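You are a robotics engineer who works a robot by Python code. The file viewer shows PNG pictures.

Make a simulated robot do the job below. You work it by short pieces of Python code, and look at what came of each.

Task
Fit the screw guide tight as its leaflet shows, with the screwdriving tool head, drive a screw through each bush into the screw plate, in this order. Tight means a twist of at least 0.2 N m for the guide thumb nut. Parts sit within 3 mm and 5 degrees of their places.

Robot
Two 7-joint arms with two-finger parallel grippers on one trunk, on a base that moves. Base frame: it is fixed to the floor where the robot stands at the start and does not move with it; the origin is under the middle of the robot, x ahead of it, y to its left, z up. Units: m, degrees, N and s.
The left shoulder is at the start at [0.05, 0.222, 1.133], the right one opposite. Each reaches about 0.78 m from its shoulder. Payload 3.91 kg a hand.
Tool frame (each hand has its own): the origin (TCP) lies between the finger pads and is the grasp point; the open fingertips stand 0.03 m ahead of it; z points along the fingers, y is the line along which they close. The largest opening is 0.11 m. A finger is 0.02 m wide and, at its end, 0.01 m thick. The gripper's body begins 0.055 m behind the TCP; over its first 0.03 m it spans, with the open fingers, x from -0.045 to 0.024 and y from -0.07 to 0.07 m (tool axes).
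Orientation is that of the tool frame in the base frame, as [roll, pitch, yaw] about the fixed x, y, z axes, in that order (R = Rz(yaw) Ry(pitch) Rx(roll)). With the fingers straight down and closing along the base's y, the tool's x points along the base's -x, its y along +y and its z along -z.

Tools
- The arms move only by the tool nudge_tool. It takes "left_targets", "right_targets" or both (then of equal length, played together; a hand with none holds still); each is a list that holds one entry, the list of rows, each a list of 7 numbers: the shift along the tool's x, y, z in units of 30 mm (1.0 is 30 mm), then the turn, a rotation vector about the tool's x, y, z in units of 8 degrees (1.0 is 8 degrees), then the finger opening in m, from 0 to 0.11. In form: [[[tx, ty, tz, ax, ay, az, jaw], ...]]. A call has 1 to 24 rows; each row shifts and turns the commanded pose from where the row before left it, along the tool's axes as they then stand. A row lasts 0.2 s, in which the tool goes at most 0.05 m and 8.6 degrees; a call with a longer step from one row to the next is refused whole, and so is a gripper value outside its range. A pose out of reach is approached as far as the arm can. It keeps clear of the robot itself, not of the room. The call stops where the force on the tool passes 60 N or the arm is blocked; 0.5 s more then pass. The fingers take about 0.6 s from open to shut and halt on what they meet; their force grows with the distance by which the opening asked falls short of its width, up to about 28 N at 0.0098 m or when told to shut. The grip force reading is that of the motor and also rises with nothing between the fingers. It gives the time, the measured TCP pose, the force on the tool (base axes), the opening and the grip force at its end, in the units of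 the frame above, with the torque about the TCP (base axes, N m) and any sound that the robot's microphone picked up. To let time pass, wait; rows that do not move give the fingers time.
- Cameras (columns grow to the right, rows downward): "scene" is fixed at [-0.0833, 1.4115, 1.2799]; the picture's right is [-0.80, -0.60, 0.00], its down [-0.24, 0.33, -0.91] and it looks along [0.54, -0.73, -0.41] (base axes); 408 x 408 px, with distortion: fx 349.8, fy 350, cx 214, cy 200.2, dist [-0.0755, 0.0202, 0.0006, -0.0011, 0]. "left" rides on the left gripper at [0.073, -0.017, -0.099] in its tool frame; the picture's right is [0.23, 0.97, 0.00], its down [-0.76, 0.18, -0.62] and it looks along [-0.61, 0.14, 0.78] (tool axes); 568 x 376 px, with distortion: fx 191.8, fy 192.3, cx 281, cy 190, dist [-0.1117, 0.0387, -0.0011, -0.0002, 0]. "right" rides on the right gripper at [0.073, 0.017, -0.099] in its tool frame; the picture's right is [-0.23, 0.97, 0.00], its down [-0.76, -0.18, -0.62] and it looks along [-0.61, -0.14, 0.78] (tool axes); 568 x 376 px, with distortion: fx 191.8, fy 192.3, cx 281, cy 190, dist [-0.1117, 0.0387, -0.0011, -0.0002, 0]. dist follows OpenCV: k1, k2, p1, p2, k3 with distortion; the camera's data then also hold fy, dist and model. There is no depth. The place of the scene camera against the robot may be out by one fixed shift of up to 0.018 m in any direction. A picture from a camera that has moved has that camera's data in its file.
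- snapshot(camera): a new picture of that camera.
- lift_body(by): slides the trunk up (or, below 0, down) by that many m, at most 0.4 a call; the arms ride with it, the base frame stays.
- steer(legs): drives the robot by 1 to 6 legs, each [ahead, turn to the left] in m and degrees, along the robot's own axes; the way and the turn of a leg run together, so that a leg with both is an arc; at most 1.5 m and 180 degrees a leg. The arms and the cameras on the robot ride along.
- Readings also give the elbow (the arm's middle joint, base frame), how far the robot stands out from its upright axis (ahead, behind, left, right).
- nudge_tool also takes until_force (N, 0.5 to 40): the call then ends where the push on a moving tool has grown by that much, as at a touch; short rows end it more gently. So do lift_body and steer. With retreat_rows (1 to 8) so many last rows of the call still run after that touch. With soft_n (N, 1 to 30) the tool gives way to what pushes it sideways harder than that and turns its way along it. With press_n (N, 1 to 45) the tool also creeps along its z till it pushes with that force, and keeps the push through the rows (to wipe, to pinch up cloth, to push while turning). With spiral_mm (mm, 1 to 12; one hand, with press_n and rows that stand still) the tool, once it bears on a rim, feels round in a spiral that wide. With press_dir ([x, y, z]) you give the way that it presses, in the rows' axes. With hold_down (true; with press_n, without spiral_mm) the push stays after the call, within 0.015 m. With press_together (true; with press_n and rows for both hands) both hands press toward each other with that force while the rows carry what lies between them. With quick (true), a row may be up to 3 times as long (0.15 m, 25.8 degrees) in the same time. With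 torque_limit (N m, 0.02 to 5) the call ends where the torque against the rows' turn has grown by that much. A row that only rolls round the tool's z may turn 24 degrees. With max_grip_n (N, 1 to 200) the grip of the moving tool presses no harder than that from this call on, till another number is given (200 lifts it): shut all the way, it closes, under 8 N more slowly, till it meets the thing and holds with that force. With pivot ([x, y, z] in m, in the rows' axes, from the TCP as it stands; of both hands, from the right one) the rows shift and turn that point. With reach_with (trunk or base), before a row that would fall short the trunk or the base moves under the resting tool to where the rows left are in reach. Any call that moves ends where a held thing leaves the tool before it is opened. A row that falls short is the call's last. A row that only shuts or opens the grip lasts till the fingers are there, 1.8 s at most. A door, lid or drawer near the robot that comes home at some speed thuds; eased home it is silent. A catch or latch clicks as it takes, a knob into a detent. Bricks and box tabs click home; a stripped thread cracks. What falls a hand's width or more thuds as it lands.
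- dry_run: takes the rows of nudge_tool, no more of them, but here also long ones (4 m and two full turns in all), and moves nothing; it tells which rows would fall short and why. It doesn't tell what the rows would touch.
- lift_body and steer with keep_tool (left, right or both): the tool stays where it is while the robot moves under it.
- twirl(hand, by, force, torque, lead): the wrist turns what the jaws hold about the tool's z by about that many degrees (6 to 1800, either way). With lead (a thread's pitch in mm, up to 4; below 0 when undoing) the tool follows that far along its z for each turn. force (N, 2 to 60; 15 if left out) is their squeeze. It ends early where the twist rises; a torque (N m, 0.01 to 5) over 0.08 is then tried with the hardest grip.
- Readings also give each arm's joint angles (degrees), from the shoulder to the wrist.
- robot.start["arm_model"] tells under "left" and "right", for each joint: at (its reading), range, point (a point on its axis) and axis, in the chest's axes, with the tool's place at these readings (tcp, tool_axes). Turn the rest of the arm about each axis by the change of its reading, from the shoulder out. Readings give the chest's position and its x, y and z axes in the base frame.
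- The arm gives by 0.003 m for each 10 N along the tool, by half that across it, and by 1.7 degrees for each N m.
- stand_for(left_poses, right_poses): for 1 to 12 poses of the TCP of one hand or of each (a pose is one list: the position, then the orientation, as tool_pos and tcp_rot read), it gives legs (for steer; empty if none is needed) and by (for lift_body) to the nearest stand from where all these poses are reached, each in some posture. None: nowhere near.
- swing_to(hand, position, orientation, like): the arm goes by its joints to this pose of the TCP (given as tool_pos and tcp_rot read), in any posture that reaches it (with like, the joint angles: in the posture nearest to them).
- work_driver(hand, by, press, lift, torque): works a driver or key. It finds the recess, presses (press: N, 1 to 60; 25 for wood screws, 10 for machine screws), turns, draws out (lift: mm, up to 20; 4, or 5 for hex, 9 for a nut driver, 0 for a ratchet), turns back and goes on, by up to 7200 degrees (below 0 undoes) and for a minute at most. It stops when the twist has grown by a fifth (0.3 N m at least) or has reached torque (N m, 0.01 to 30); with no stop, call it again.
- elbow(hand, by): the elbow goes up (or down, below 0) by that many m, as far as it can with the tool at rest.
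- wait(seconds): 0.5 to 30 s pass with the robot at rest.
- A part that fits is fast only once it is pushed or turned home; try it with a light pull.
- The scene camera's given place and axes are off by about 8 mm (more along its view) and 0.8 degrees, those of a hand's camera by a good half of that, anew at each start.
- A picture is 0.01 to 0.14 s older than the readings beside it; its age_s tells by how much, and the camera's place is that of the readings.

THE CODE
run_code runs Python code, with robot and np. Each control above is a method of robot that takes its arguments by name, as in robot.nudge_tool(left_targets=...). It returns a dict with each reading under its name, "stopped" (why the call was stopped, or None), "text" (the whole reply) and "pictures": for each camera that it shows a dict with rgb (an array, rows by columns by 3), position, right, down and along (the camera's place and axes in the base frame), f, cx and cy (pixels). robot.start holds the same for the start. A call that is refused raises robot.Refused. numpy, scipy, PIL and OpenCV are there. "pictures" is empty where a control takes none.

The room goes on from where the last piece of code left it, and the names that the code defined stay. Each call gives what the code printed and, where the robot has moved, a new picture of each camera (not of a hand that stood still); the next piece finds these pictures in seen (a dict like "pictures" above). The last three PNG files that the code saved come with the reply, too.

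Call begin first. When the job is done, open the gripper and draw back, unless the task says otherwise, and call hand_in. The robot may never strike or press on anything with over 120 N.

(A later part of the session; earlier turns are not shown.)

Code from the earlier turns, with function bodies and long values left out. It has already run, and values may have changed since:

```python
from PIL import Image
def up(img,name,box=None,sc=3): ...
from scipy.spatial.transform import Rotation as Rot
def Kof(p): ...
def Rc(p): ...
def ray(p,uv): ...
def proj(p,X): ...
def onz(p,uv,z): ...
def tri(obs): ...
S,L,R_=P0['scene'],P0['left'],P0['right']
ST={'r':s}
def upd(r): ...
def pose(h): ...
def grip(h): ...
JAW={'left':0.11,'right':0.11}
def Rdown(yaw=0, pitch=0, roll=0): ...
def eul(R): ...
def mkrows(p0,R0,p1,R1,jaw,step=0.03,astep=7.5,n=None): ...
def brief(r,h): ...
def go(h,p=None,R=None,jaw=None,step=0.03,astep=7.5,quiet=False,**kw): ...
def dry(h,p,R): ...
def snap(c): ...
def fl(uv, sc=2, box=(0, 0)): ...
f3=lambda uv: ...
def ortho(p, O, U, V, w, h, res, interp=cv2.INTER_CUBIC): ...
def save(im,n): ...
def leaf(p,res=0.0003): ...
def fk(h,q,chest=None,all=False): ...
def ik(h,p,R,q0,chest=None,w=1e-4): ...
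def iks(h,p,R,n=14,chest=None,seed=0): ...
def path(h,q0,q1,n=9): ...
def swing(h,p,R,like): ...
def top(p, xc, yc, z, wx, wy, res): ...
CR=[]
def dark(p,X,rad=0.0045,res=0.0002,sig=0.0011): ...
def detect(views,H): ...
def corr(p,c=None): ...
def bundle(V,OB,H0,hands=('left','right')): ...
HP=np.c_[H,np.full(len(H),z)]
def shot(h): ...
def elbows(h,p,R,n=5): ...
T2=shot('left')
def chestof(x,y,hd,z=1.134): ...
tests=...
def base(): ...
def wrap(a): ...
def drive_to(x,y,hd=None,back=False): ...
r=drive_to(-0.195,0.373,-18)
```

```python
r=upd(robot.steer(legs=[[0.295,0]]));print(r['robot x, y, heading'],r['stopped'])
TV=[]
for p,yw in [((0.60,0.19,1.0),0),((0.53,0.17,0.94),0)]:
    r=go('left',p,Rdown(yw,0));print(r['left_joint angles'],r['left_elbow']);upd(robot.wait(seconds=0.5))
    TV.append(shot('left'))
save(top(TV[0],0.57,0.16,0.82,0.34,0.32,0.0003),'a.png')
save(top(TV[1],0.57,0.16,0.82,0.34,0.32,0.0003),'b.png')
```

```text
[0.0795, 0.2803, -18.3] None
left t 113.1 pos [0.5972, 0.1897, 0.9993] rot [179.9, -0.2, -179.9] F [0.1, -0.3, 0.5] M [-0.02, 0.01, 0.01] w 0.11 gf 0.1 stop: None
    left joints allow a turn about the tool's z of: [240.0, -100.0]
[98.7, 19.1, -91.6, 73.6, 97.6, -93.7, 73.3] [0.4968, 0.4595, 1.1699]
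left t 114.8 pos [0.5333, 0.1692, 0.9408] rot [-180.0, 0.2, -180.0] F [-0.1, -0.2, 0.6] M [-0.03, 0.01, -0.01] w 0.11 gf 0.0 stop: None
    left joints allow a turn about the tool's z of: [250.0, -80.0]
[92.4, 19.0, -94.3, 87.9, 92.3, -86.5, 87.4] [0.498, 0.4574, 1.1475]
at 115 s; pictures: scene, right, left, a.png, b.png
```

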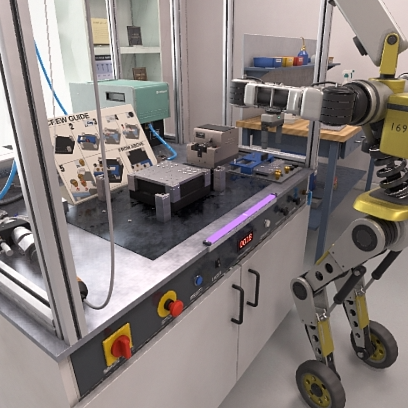

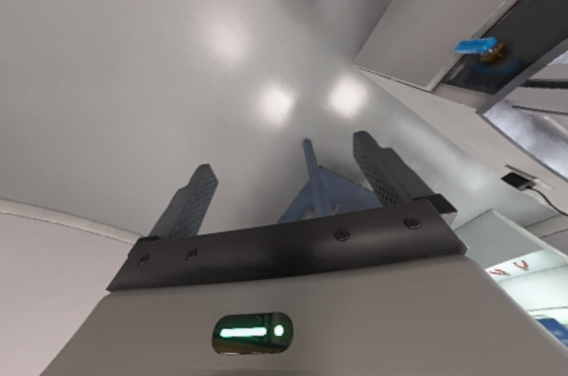

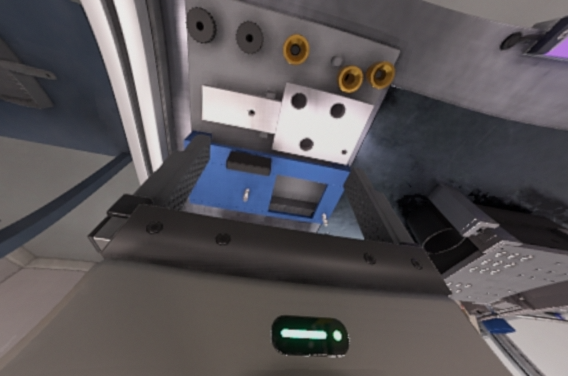

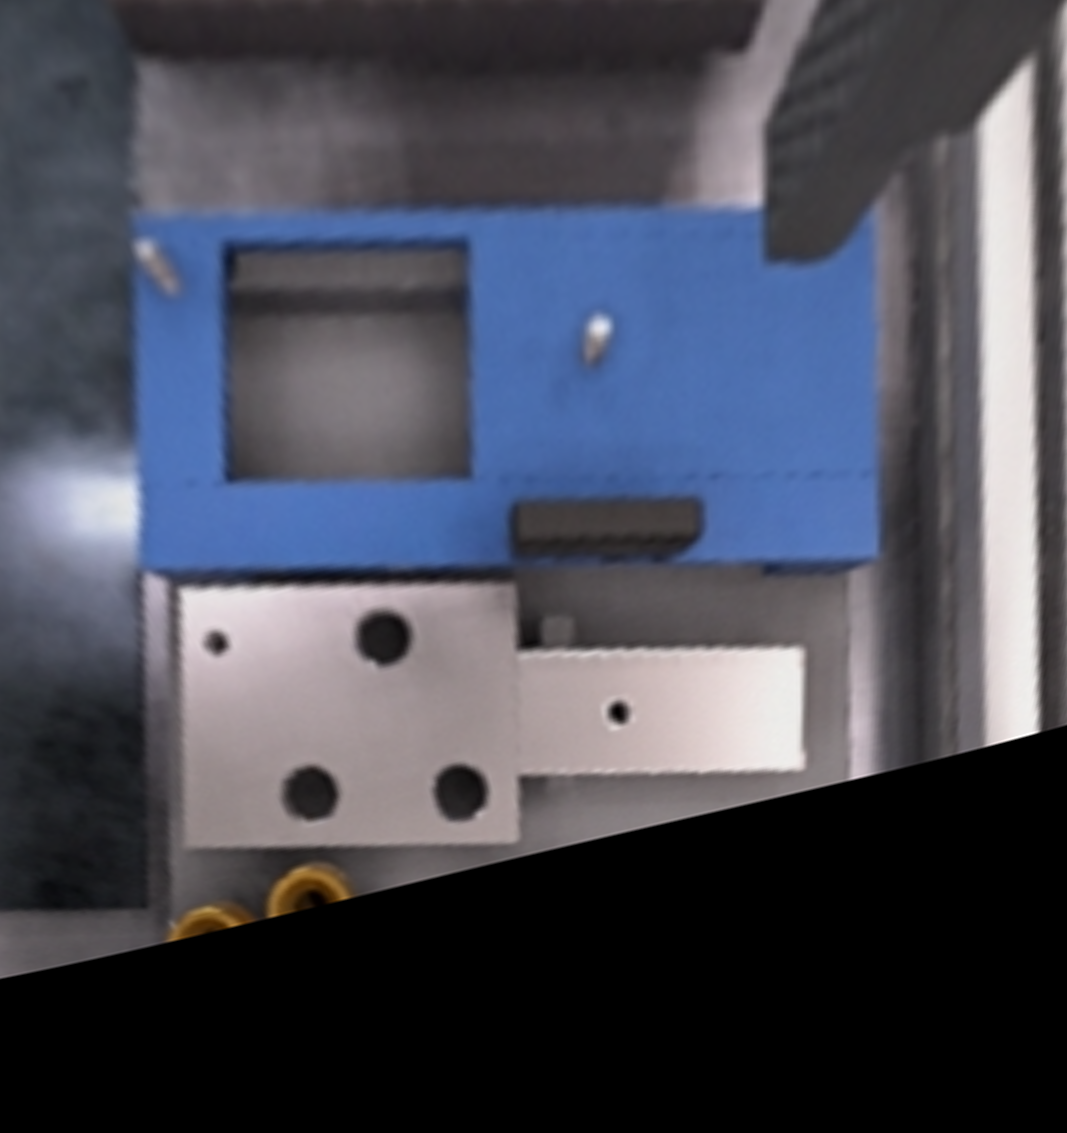

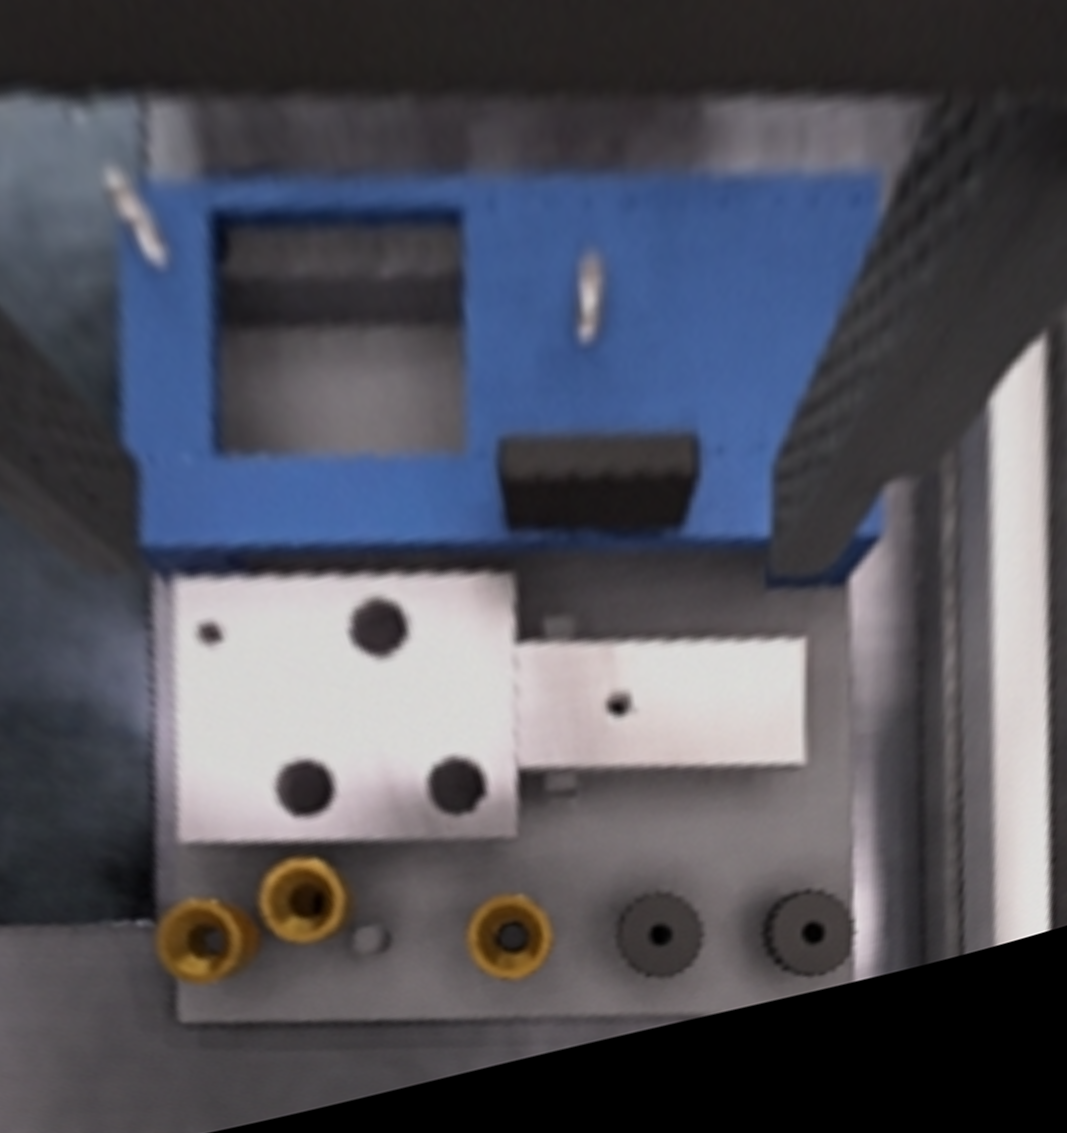

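```python
r=go('left',(0.53,0.25,0.97),Rdown(-45,0),quiet=True)
for p,yw,pt in [((0.53,0.23,0.94),-90,0),((0.52,0.33,0.875),-90,25)]:
    r=go('left',p,Rdown(yw,pt));print(r['left_joint angles'],r['left_elbow']);upd(robot.wait(seconds=0.5))
    TV.append(shot('left'))
up(TV[2]['rgb'][::-1,::-1],'a.png',(100,140,440,376),sc=4)
up(TV[3]['rgb'][::-1,::-1],'b.png',(130,140,430,330),sc=5)
```

```text
left t 118.7 pos [0.5294, 0.2307, 0.9393] rot [-179.7, -0.3, 90.2] F [0.2, 0.3, -0.4] M [0.01, -0.02, 0.01] w 0.11 gf 0.1 stop: None
    left joints allow a turn about the tool's z of: [170.0, -170.0]
[90.1, 30.7, -92.6, 99.3, 90.0, -87.8, -2.5] [0.4992, 0.5167, 1.1401]
left t 120.4 pos [0.5232, 0.3275, 0.874] rot [180.0, 25.6, 89.9] F [0.3, -0.7, 0.1] M [-0.04, -0.01, -0.02] w 0.11 gf 0.1 stop: None
    left joints allow a turn about the tool's z of: [150.0, -190.0]
[74.8, 64.4, -89.7, 117.4, 86.7, -57.1, -20.8] [0.4183, 0.6756, 1.0926]
at 121 s; pictures: scene, left, a.png, b.png
```

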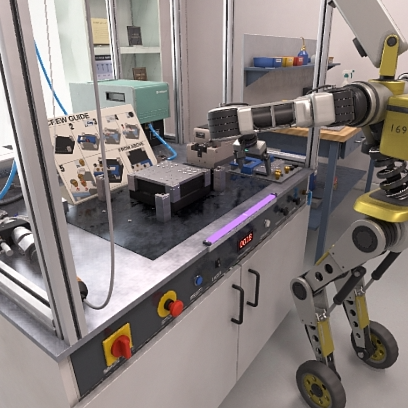

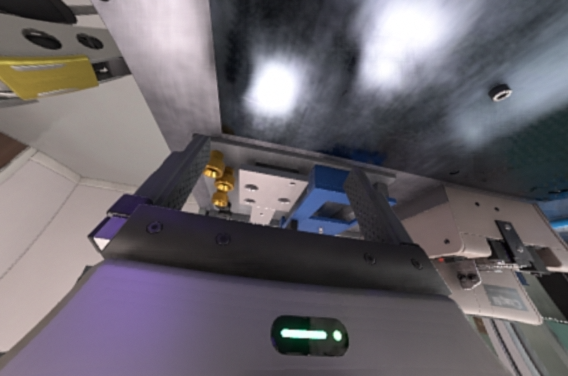

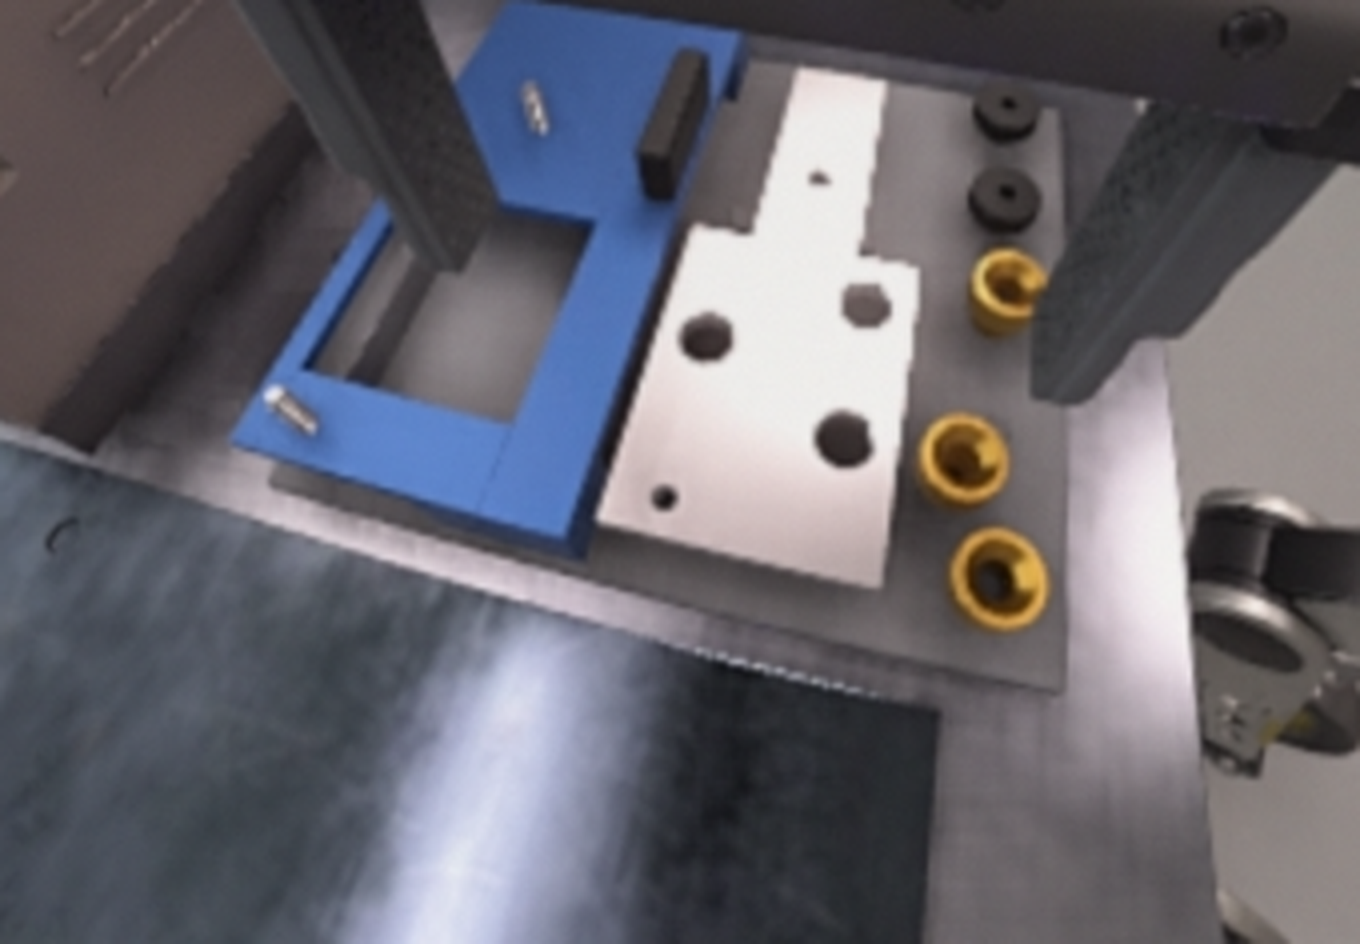

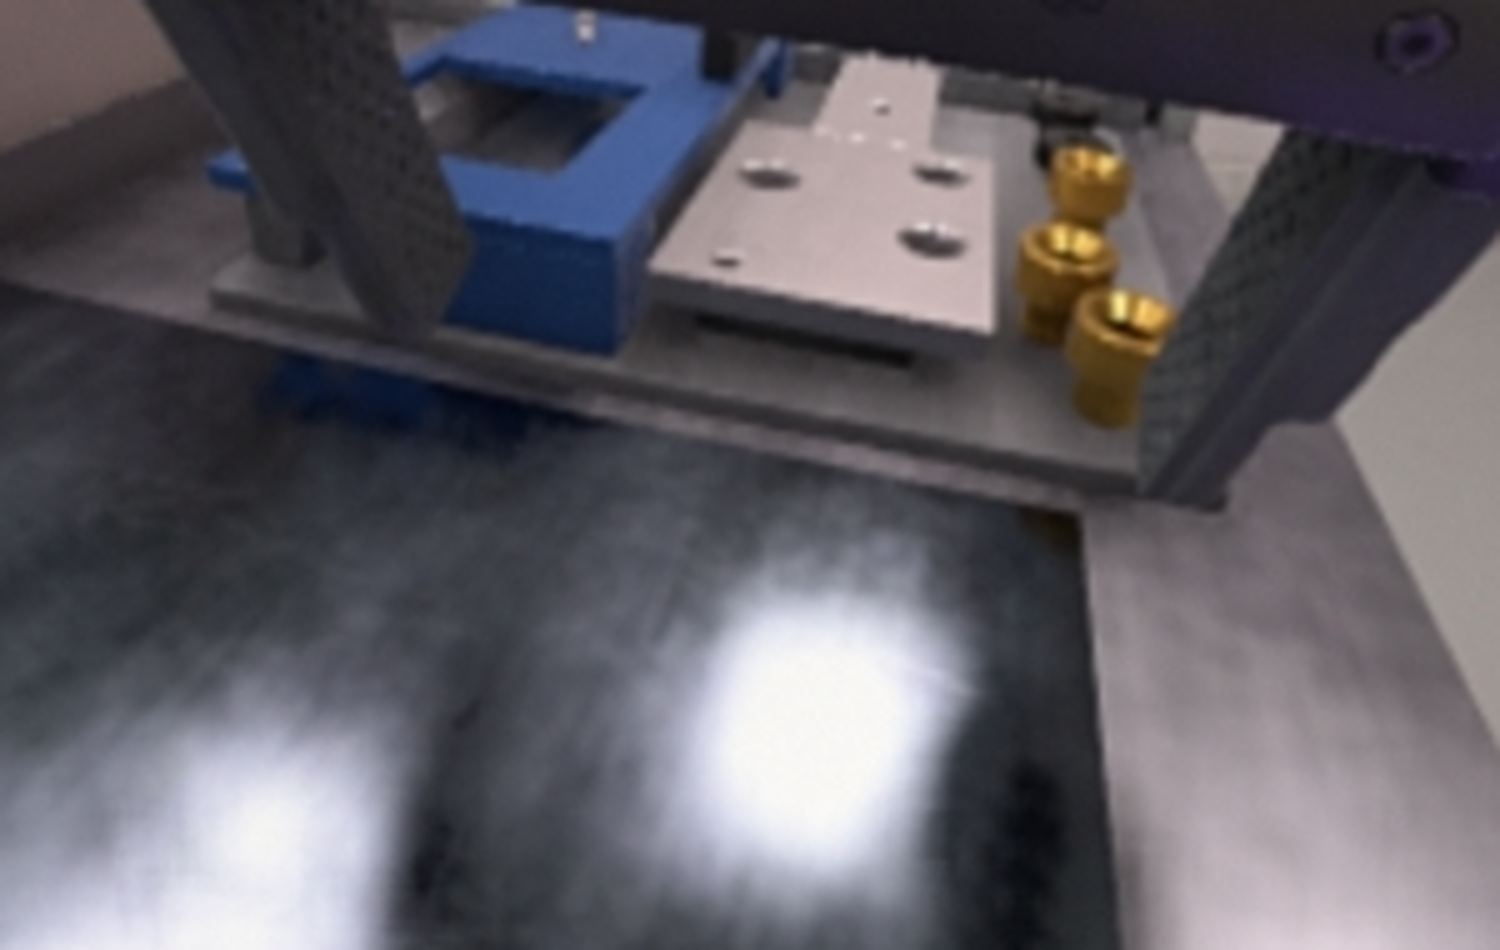

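```python
def o0(i,uv): return (TV[i],proj(TV[i],(0.74-uv[1]*0.0003,0.32-uv[0]*0.0003,0.82)))
o2=lambda uv:(TV[2],np.array(fl(uv,4,(100,140))))
o3=lambda uv:(TV[3],np.array(fl(uv,5,(130,140))))
F={
'blue near-left':[o0(0,(141,571)),o2((570,540)),o3((615,238))],
'blue far-left':[o0(0,(135,214)),o2((231,441)),o3((210,166))],
'blue near-right':[o0(0,(879,560)),o0(1,(885,533)),o2((742,32))],
'blue far-right':[o0(0,(875,205)),o0(1,(880,172))],
'win near-left':[o0(0,(227,481)),o0(1,(216,456)),o2((516,422)),o3((556,173))],
'win near-right':[o0(0,(472,478)),o0(1,(467,453)),o2((596,219)),o3((647,88))],
'win far-left':[o0(0,(223,241)),o0(1,(211,208)),o2((300,371))],
'lug bottom':[o2((586,557)),o3((616,353))],
'grip top near-left':[o0(0,(512,535)),o0(1,(498,475)),o2((667,156))],
'grip top far-left':[o0(0,(512,499)),o0(1,(498,436)),o2((638,151))],
'grip top near-right':[o0(0,(702,533)),o0(1,(698,472)),o2((704,51))],
'grip top far-right':[o0(0,(701,497)),o0(1,(696,433)),o2((681,47))],
'studL top':[o0(0,(145,248)),o0(1,(116,180)),o2((273,395))],
'studL foot':[o0(0,(172,286)),o0(1,(157,258)),o2((312,428))],
'studR top':[o0(0,(600,325)),o0(1,(591,261)),o2((528,88))],
'studR foot':[o0(0,(592,357)),o0(1,(586,334)),o2((541,129)),o3((586,38))],
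'bp holeL':[o0(0,(216,641)),o0(1,(209,632)),o2((664,497)),o3((726,257))],
'bp holeR':[o0(0,(619,712)),o0(1,(619,703)),o2((820,178)),o3((881,104))],
'bp b1':[o0(0,(384,637)),o0(1,(379,627)),o2((707,337)),o3((769,172))],
'bp b2':[o0(0,(311,792)),o0(1,(305,787)),o2((845,439)),o3((932,238))],
'bp b3':[o0(0,(461,791)),o0(1,(457,785)),o2((866,305)),o3((941,171))],
'bp near-left':[o0(0,(185,847)),o0(1,(180,842)),o2((882,586)),o3((994,333))],
'bp near-left bottom':[o3((994,356))],
'bp tail far':[o0(0,(804,647)),o0(1,(806,637)),o2((799,67))],
'bp tail near':[o0(0,(804,769)),o0(1,(806,765)),o2((885,81))],
'bush1':[o0(1,(200,940)),o2((999,579)),o3((1128,312))],
'bush2':[o0(1,(302,900)),o2((963,456)),o3((1068,241))],
'bush3':[o0(1,(510,937)),o2((1011,279)),o3((1091,161))],
'nut1':[o0(1,(661,934)),o2((1006,192))],
'nut2':[o0(1,(813,932)),o2((1008,104))],
'tray near-left':[o0(1,(180,1020)),o2((1061,690))],
'mat corner':[o2((940,711)),o3((1081,514))],
}
FP={}
for k,ob in F.items():
    if len(ob)>1:
        X,e=tri(ob);FP[k]=X;print(k,X,[list(a) for a in np.array(e).tolist()])
```

```text
blue near-left [0.5652 0.2708 0.8382] [[0.2, -0.4], [1.0, 0.4], [-0.4, -0.3]]
blue far-left [0.6652 0.2721 0.8379] [[-0.1, -0.5], [0.1, 0.1], [0.6, 0.2]]
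blue near-right [0.5731 0.0588 0.8252] [[0.3, 1.8], [1.4, -2.8], [0.4, 1.5]]
blue far-right [0.6675 0.0652 0.84  ] [[-0.3, -0.0], [0.3, -0.0]]
win near-left [0.5901 0.2462 0.8389] [[0.0, -0.6], [0.1, -0.5], [0.8, 0.1], [0.3, 0.3]]
win near-right [0.5916 0.1775 0.8383] [[-0.3, -0.2], [-0.0, -0.3], [0.1, -0.5], [0.3, 0.4]]
win far-left [0.6586 0.2481 0.8379] [[0.1, 0.1], [0.2, -0.6], [0.5, 0.6]]
lug bottom [0.5657 0.2692 0.8086] [[-0.1, -0.0], [0.1, 0.0]]
grip top near-left [0.5695 0.1669 0.8649] [[-0.0, -1.0], [-0.0, 0.2], [0.7, 0.0]]
grip top far-left [0.5787 0.167  0.8648] [[-0.0, -0.9], [0.0, 0.0], [0.8, 0.1]]
grip top near-right [0.5709 0.119  0.864 ] [[-0.1, -0.4], [-0.0, 0.2], [0.2, -0.1]]
grip top far-right [0.5793 0.1195 0.8648] [[0.0, -0.7], [-0.1, -0.0], [0.6, 0.1]]
studL top [0.646  0.262  0.8586] [[0.0, -0.0], [0.0, -0.1], [0.2, 0.1]]
studL foot [0.6453 0.2625 0.8381] [[0.3, -0.2], [-0.2, -0.3], [0.6, 0.4]]
studR top [0.6257 0.1444 0.8588] [[0.1, -0.2], [-0.0, -0.2], [0.3, 0.2]]
studR foot [0.6245 0.1448 0.8394] [[0.3, -0.5], [-0.2, 0.3], [-0.0, 0.3], [0.2, -0.2]]
bp holeL [0.5464 0.2527 0.8289] [[0.3, -0.4], [-0.2, -0.3], [0.4, -0.0], [0.4, 0.2]]
bp holeR [0.5255 0.1354 0.8298] [[-0.0, -0.9], [0.4, -0.4], [0.2, 0.3], [0.6, 0.0]]
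bp b1 [0.5476 0.2039 0.8293] [[0.3, -0.4], [-0.0, -0.3], [0.2, 0.2], [0.4, 0.1]]
bp b2 [0.5019 0.2252 0.8289] [[0.6, -1.1], [-0.2, -0.2], [0.4, 0.1], [0.6, 0.1]]
bp b3 [0.5024 0.1815 0.8289] [[0.4, -1.0], [-0.1, -0.3], [0.3, 0.1], [0.6, 0.1]]
bp near-left [0.4861 0.2616 0.8281] [[0.2, -1.0], [-0.1, -0.3], [0.5, -0.7], [0.7, 0.5]]
bp tail far [0.5445 0.0817 0.8293] [[-0.1, -0.7], [0.3, -0.5], [0.7, 0.3]]
bp tail near [0.5091 0.0812 0.8285] [[-0.4, -1.0], [0.1, 0.6], [0.1, -0.2]]
bush1 [0.458  0.2536 0.8338] [[0.3, 0.0], [0.1, 0.4], [-0.0, -0.2]]
bush2 [0.4694 0.2245 0.8342] [[0.0, 0.1], [-0.2, 0.1], [0.1, -0.1]]
bush3 [0.4589 0.1656 0.8341] [[-0.5, -0.1], [0.1, -0.6], [-0.1, 0.3]]
nut1 [0.4596 0.1225 0.8253] [[0.1, -0.2], [0.1, 0.0]]
nut2 [0.4602 0.0781 0.8256] [[0.1, -0.2], [0.1, 0.1]]
tray near-left [0.433  0.272  0.8081] [[-0.3, 0.3], [-0.3, -0.2]]
mat corner [0.4627 0.283  0.8026] [[-0.4, -0.1], [0.4, 0.0]]
at 121 s; pictures: none, as the robot has not moved
```

```python
from PIL import ImageDraw
def topg(p,xc,yc,z,wx,wy,res,step=0.01,marks=(),gain=1.0):
    im=top(p,xc,yc,z,wx,wy,res)
    if gain!=1: im=(255*(im/255.)**(1/gain)).astype('u1')
    im=Image.fromarray(im);d=ImageDraw.Draw(im)
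    x0,y0=xc+wx/2,yc+wy/2
    for x in np.arange(np.ceil((xc-wx/2)/step)*step,x0,step):
        v=(x0-x)/res;d.line([(0,v),(8,v)],fill=(255,255,0));d.text((10,v-5),'%.3f'%x,fill=(255,255,0))
    for y in np.arange(np.ceil((yc-wy/2)/step)*step,y0,step):
        u=(y0-y)/res;d.line([(u,0),(u,8)],fill=(255,255,0));d.text((u-14,10),'%.3f'%y,fill=(255,255,0))
    for m in marks:
        u,v=(y0-m[1])/res,(x0-m[0])/res;d.line([(u-6,v),(u+6,v)],fill=(255,0,0));d.line([(u,v-6),(u,v+6)],fill=(255,0,0))
    return np.array(im)
save(topg(TV[0],0.58,0.165,0.8383,0.22,0.26,0.0002),'a.png')
save(topg(TV[1],0.58,0.165,0.8085,0.22,0.26,0.0002,gain=1.4),'b.png')
save(topg(CR[0] if 'raw' in CR[0] else corr(CR[0]),0.66,0.605,0.8874,0.18,0.26,0.0002),'c.png')
```

```text
at 121 s; pictures: a.png, b.png, c.png
```

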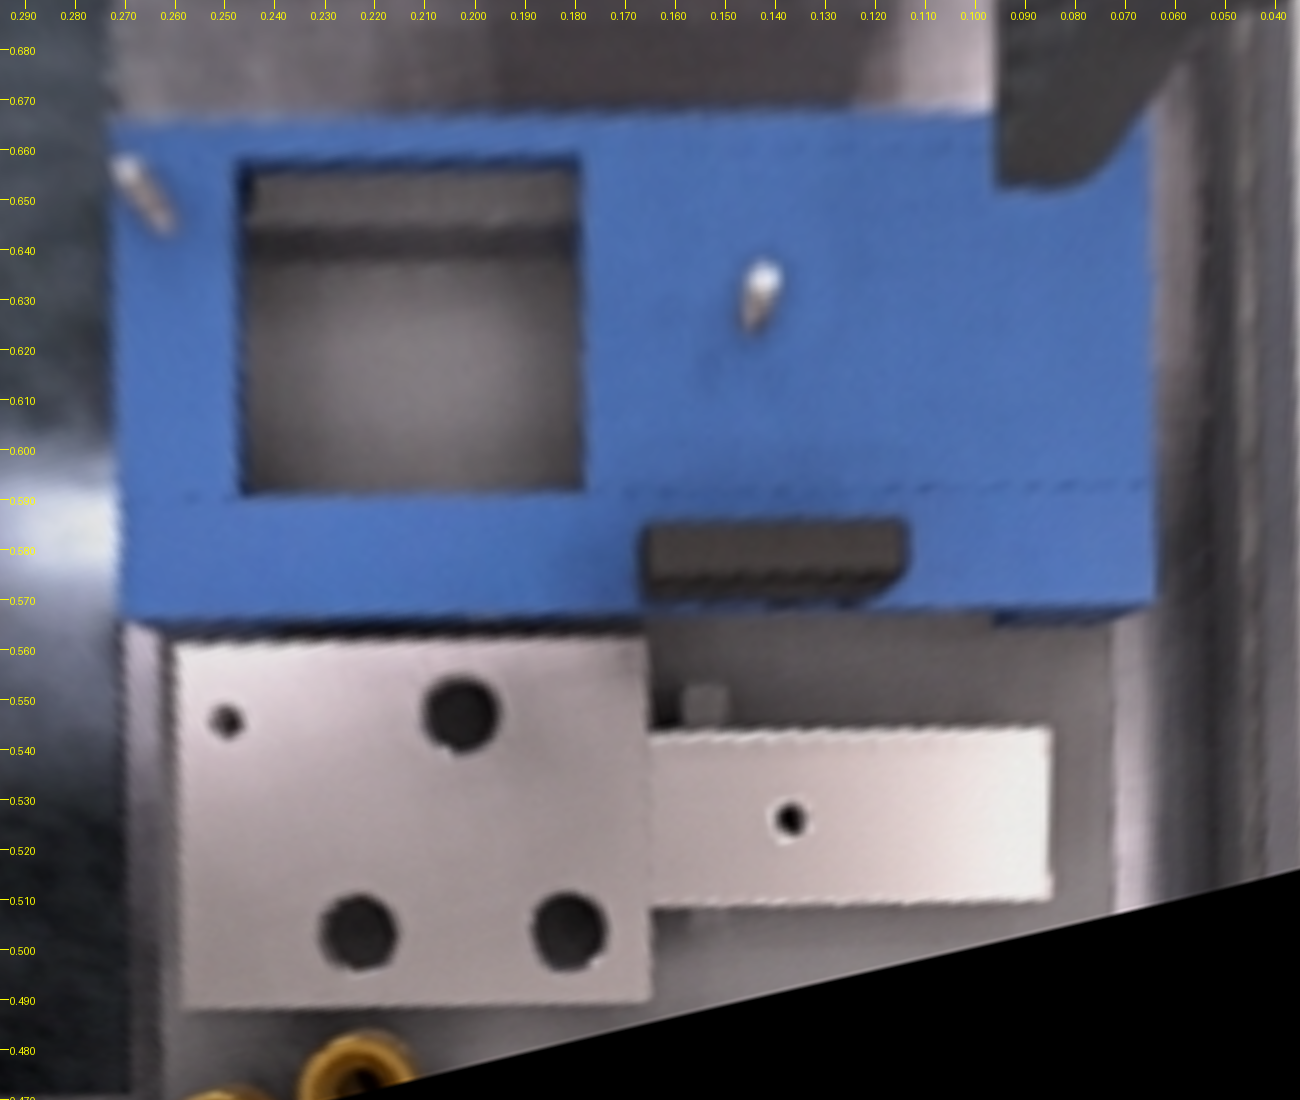

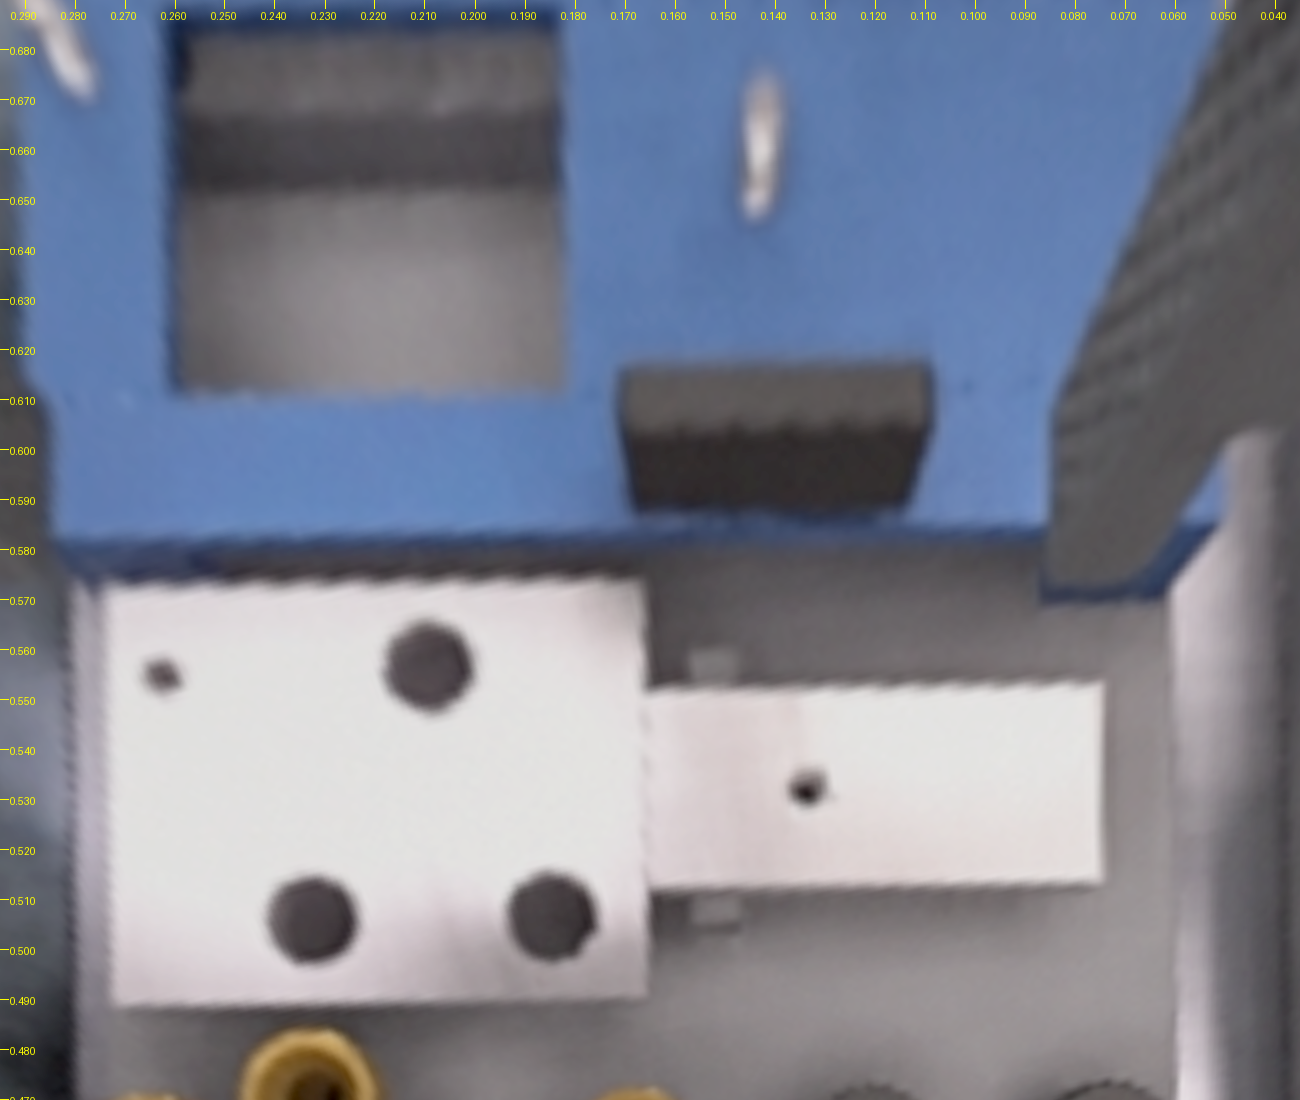

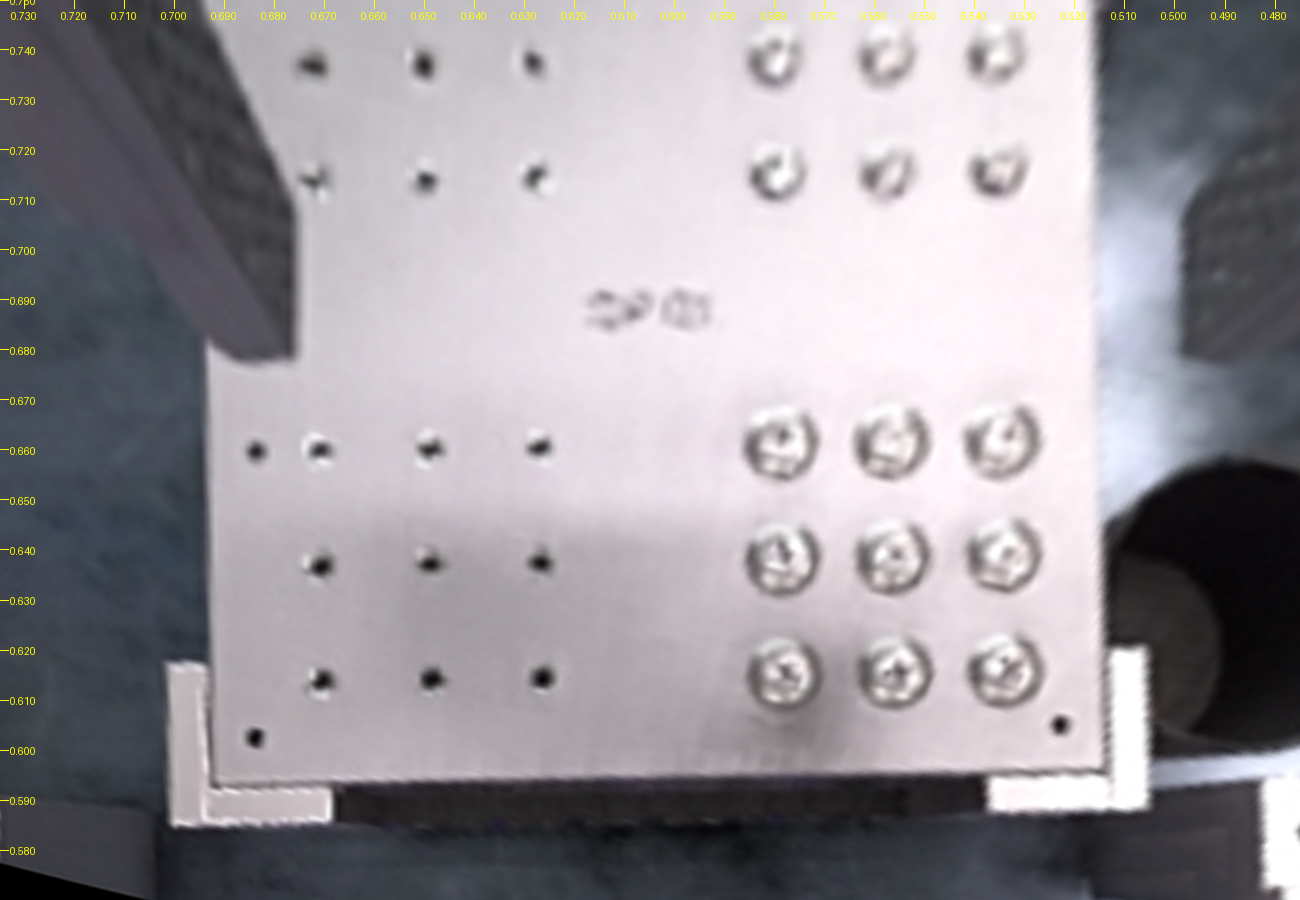

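```python
def rest(t=0.5): return upd(robot.wait(seconds=t))
def goto(h,p,R,jaw=None,tol=0.0007,atol=0.3,quiet=False,**kw):
    p=np.array(p,float)
    r=go(h,p,R,jaw,quiet=True,**kw)
    if r['stopped'] or 'out of reach' in r['text']: print('!!');brief(r,h);return r
    for i in range(3):
        r=rest();p0,R0=pose(h)
        if (np.linalg.norm(p0-p)<tol and np.degrees(Rot.from_matrix(R0.T@R).magnitude())<atol) or i==2: break
        r=go(h,p,R,quiet=True)
    if not quiet: brief(r,h)
    return r
def raw(p,name,box=(100,140,440,376),sc=4,gain=1.0,pts=None):
    im=p['rgb'][::-1,::-1][box[1]:box[3],box[0]:box[2]]
    if gain!=1: im=(255*(im/255.)**(1/gain)).astype('u1')
    im=Image.fromarray(np.ascontiguousarray(im)).resize((int((box[2]-box[0])*sc),int((box[3]-box[1])*sc)),Image.LANCZOS)
    if pts is not None:
        d=ImageDraw.Draw(im)
        for uv in np.atleast_2d(proj(p,pts)):
            u=(567-uv[0]-box[0]+0.5)*sc-0.5;v=(375-uv[1]-box[1]+0.5)*sc-0.5
            d.line([(u-6,v),(u+6,v)],fill=(255,0,0));d.line([(u,v-6),(u,v+6)],fill=(255,0,0))
    if name: im.save(name)
    return np.array(im)
r=go('left',(0.53,0.30,0.95),Rdown(-90,0),jaw=0.034,quiet=True)
GR=Rdown(-89.25)
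r=goto('left',(0.5745,0.143,0.905),GR)
G1=shot('left')
tp_,tR_=pose('left');w=grip('left')
tips=[tp_+tR_@np.array([sx*0.01,sy*w/2,0.03]) for sx in(-1,1) for sy in(-1,1)]
raw(G1,'a.png',pts=tips+[FP[k] for k in FP if k.startswith('grip') or k.startswith('stud')])
```

```text
left t 126.4 pos [0.5733, 0.1425, 0.9051] rot [-179.9, -0.1, 91.0] F [-0.4, 0.4, 0.0] M [0.02, 0.0, 0.03] w 0.0335 gf 0.0 stop: None
at 126 s; pictures: scene, left, a.png
```

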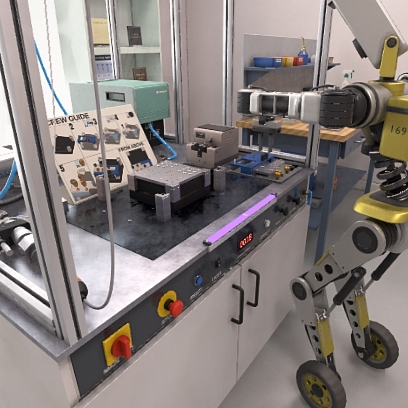

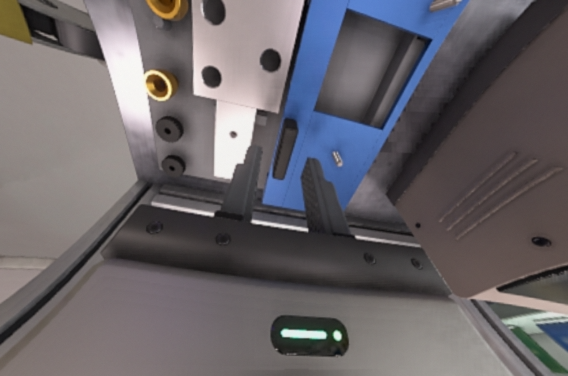

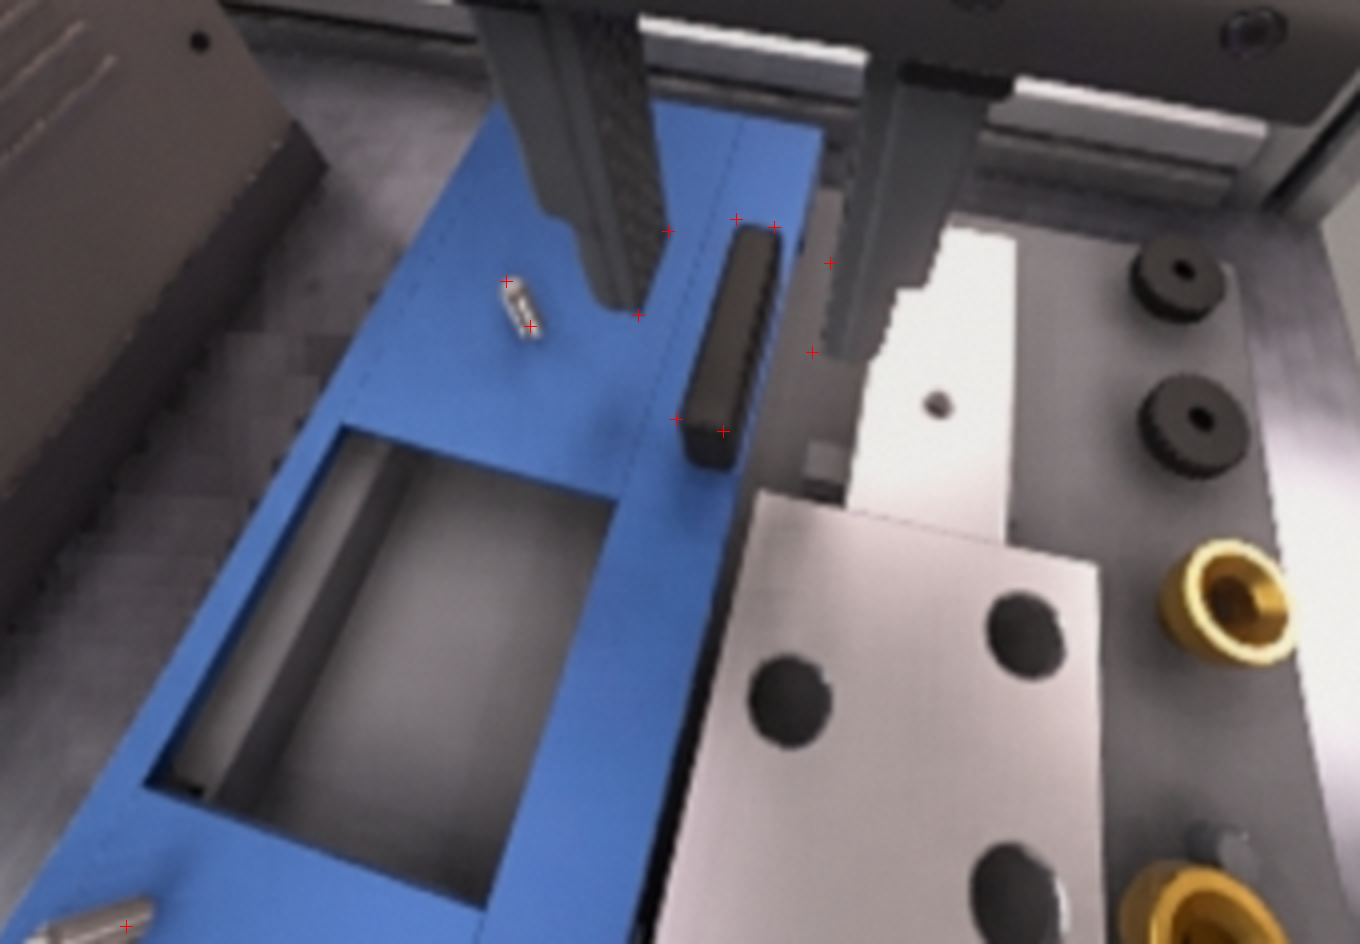

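```python
def rel(h,d=(0,0,0),rv=(0,0,0),jaw=None,step=0.03,extra=0,**kw):
    # shift d and turn rv (deg) in base axes, from the commanded pose
    p0,R0=pose(h)
    if jaw is not None: JAW[h]=jaw
    R1=Rot.from_rotvec(np.radians(rv)).as_matrix()@R0
    rows=mkrows(p0,R0,p0+np.array(d,float),R1,JAW[h],step)+[[0,0,0,0,0,0,JAW[h]]]*extra
    r=upd(robot.nudge_tool(**{h+'_targets':[rows]},**kw));brief(r,h);return r
def jaw(h,w,n=3,**kw):
    JAW[h]=w;r=upd(robot.nudge_tool(**{h+'_targets':[[[0,0,0,0,0,0,w]]*n]},**kw));brief(r,h);return r
r=rel('left',(0,0,-0.033),step=0.01,until_force=5)
G2=shot('left')
r=jaw('left',0.0,5)
G3=shot('left')
r=rel('left',(0,0,0.012),step=0.004,extra=3)
G4=shot('left')
save(np.hstack([raw(g,None,(100,140,400,376),2.5) for g in (G3,G4)]),'a.png')
```

```text
left t 128.1 pos [0.574, 0.1407, 0.8717] rot [-179.8, -0.1, 91.0] F [0.1, -0.6, 0.2] M [0.0, -0.02, 0.01] w 0.0335 gf 0.1 stop: None
    left joints allow a turn about the tool's z of: [160.0, -180.0]
left t 129.8 pos [0.5742, 0.1407, 0.8716] rot [-179.9, -0.1, 91.0] F [0.8, -0.2, 0.6] M [-0.04, -0.04, -0.02] w 0.0119 gf 27.8 stop: None
    left joints allow a turn about the tool's z of: [160.0, -180.0]
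left t 131.3 pos [0.5726, 0.14, 0.8845] rot [-179.6, 0.0, 90.9] F [-0.3, 0.9, -4.2] M [-0.09, 0.13, 0.0] w 0.0119 gf 28.3 stop: None
    left joints allow a turn about the tool's z of: [160.0, -180.0]
at 131 s; pictures: scene, left, a.png
```

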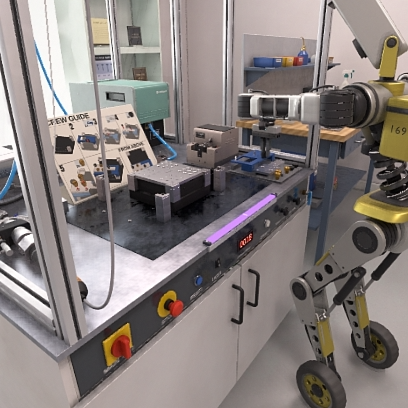

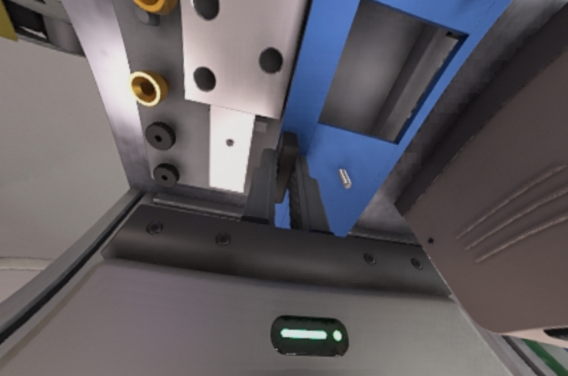

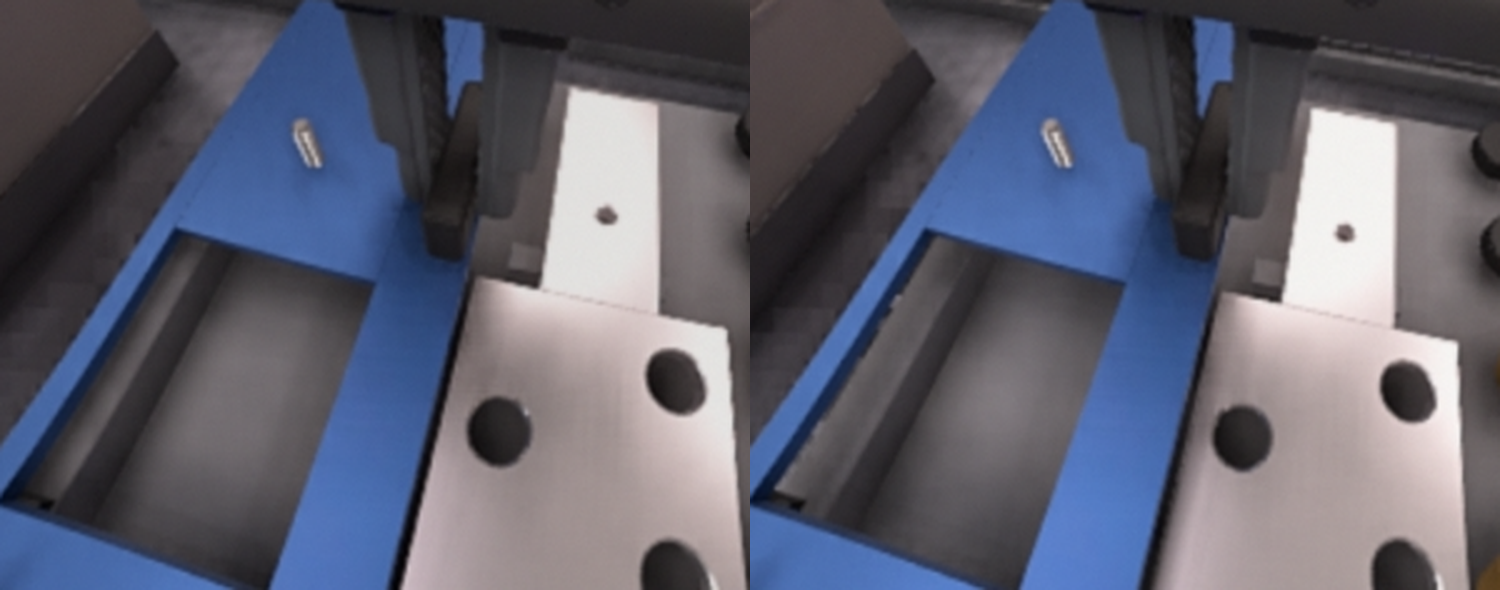

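```python
r=rel('left',(0,0,0.115),step=0.015)
r=go('left',(0.585,0.577,1.0),GR,step=0.025)
r=goto('left',(0.585,0.577,0.965),GR,step=0.01)
print(r['left_joint angles'],r['left_elbow'])
G5=shot('left')
raw(G5,'a.png',(30,140,400,376),4,pts=HP)
save(topg(G5,0.64,0.61,0.8874,0.18,0.26,0.0002,marks=HP),'b.png')
```

```text
left t 133.3 pos [0.5699, 0.1433, 0.9986] rot [-179.6, 0.0, 90.9] F [-0.8, 0.3, -4.1] M [-0.06, 0.14, -0.02] w 0.0119 gf 28.2 stop: None
    left joints allow a turn about the tool's z of: [160.0, -180.0]
left t 137.4 pos [0.5882, 0.5762, 1.0018] rot [179.7, -0.1, 90.8] F [0.1, -1.3, -4.1] M [-0.07, 0.12, -0.05] w 0.0119 gf 28.8 stop: None
    left joints allow a turn about the tool's z of: [120.0, -220.0]
left t 140.9 pos [0.5841, 0.5771, 0.9657] rot [-180.0, 0.0, 90.8] F [-1.0, -0.1, -4.2] M [-0.07, 0.14, 0.03] w 0.0119 gf 28.2 stop: None
[89.6, 83.7, -85.2, 102.5, 91.0, -94.2, -51.9] [0.344, 0.7384, 1.1345]
at 141 s; pictures: scene, left, a.png, b.png
```

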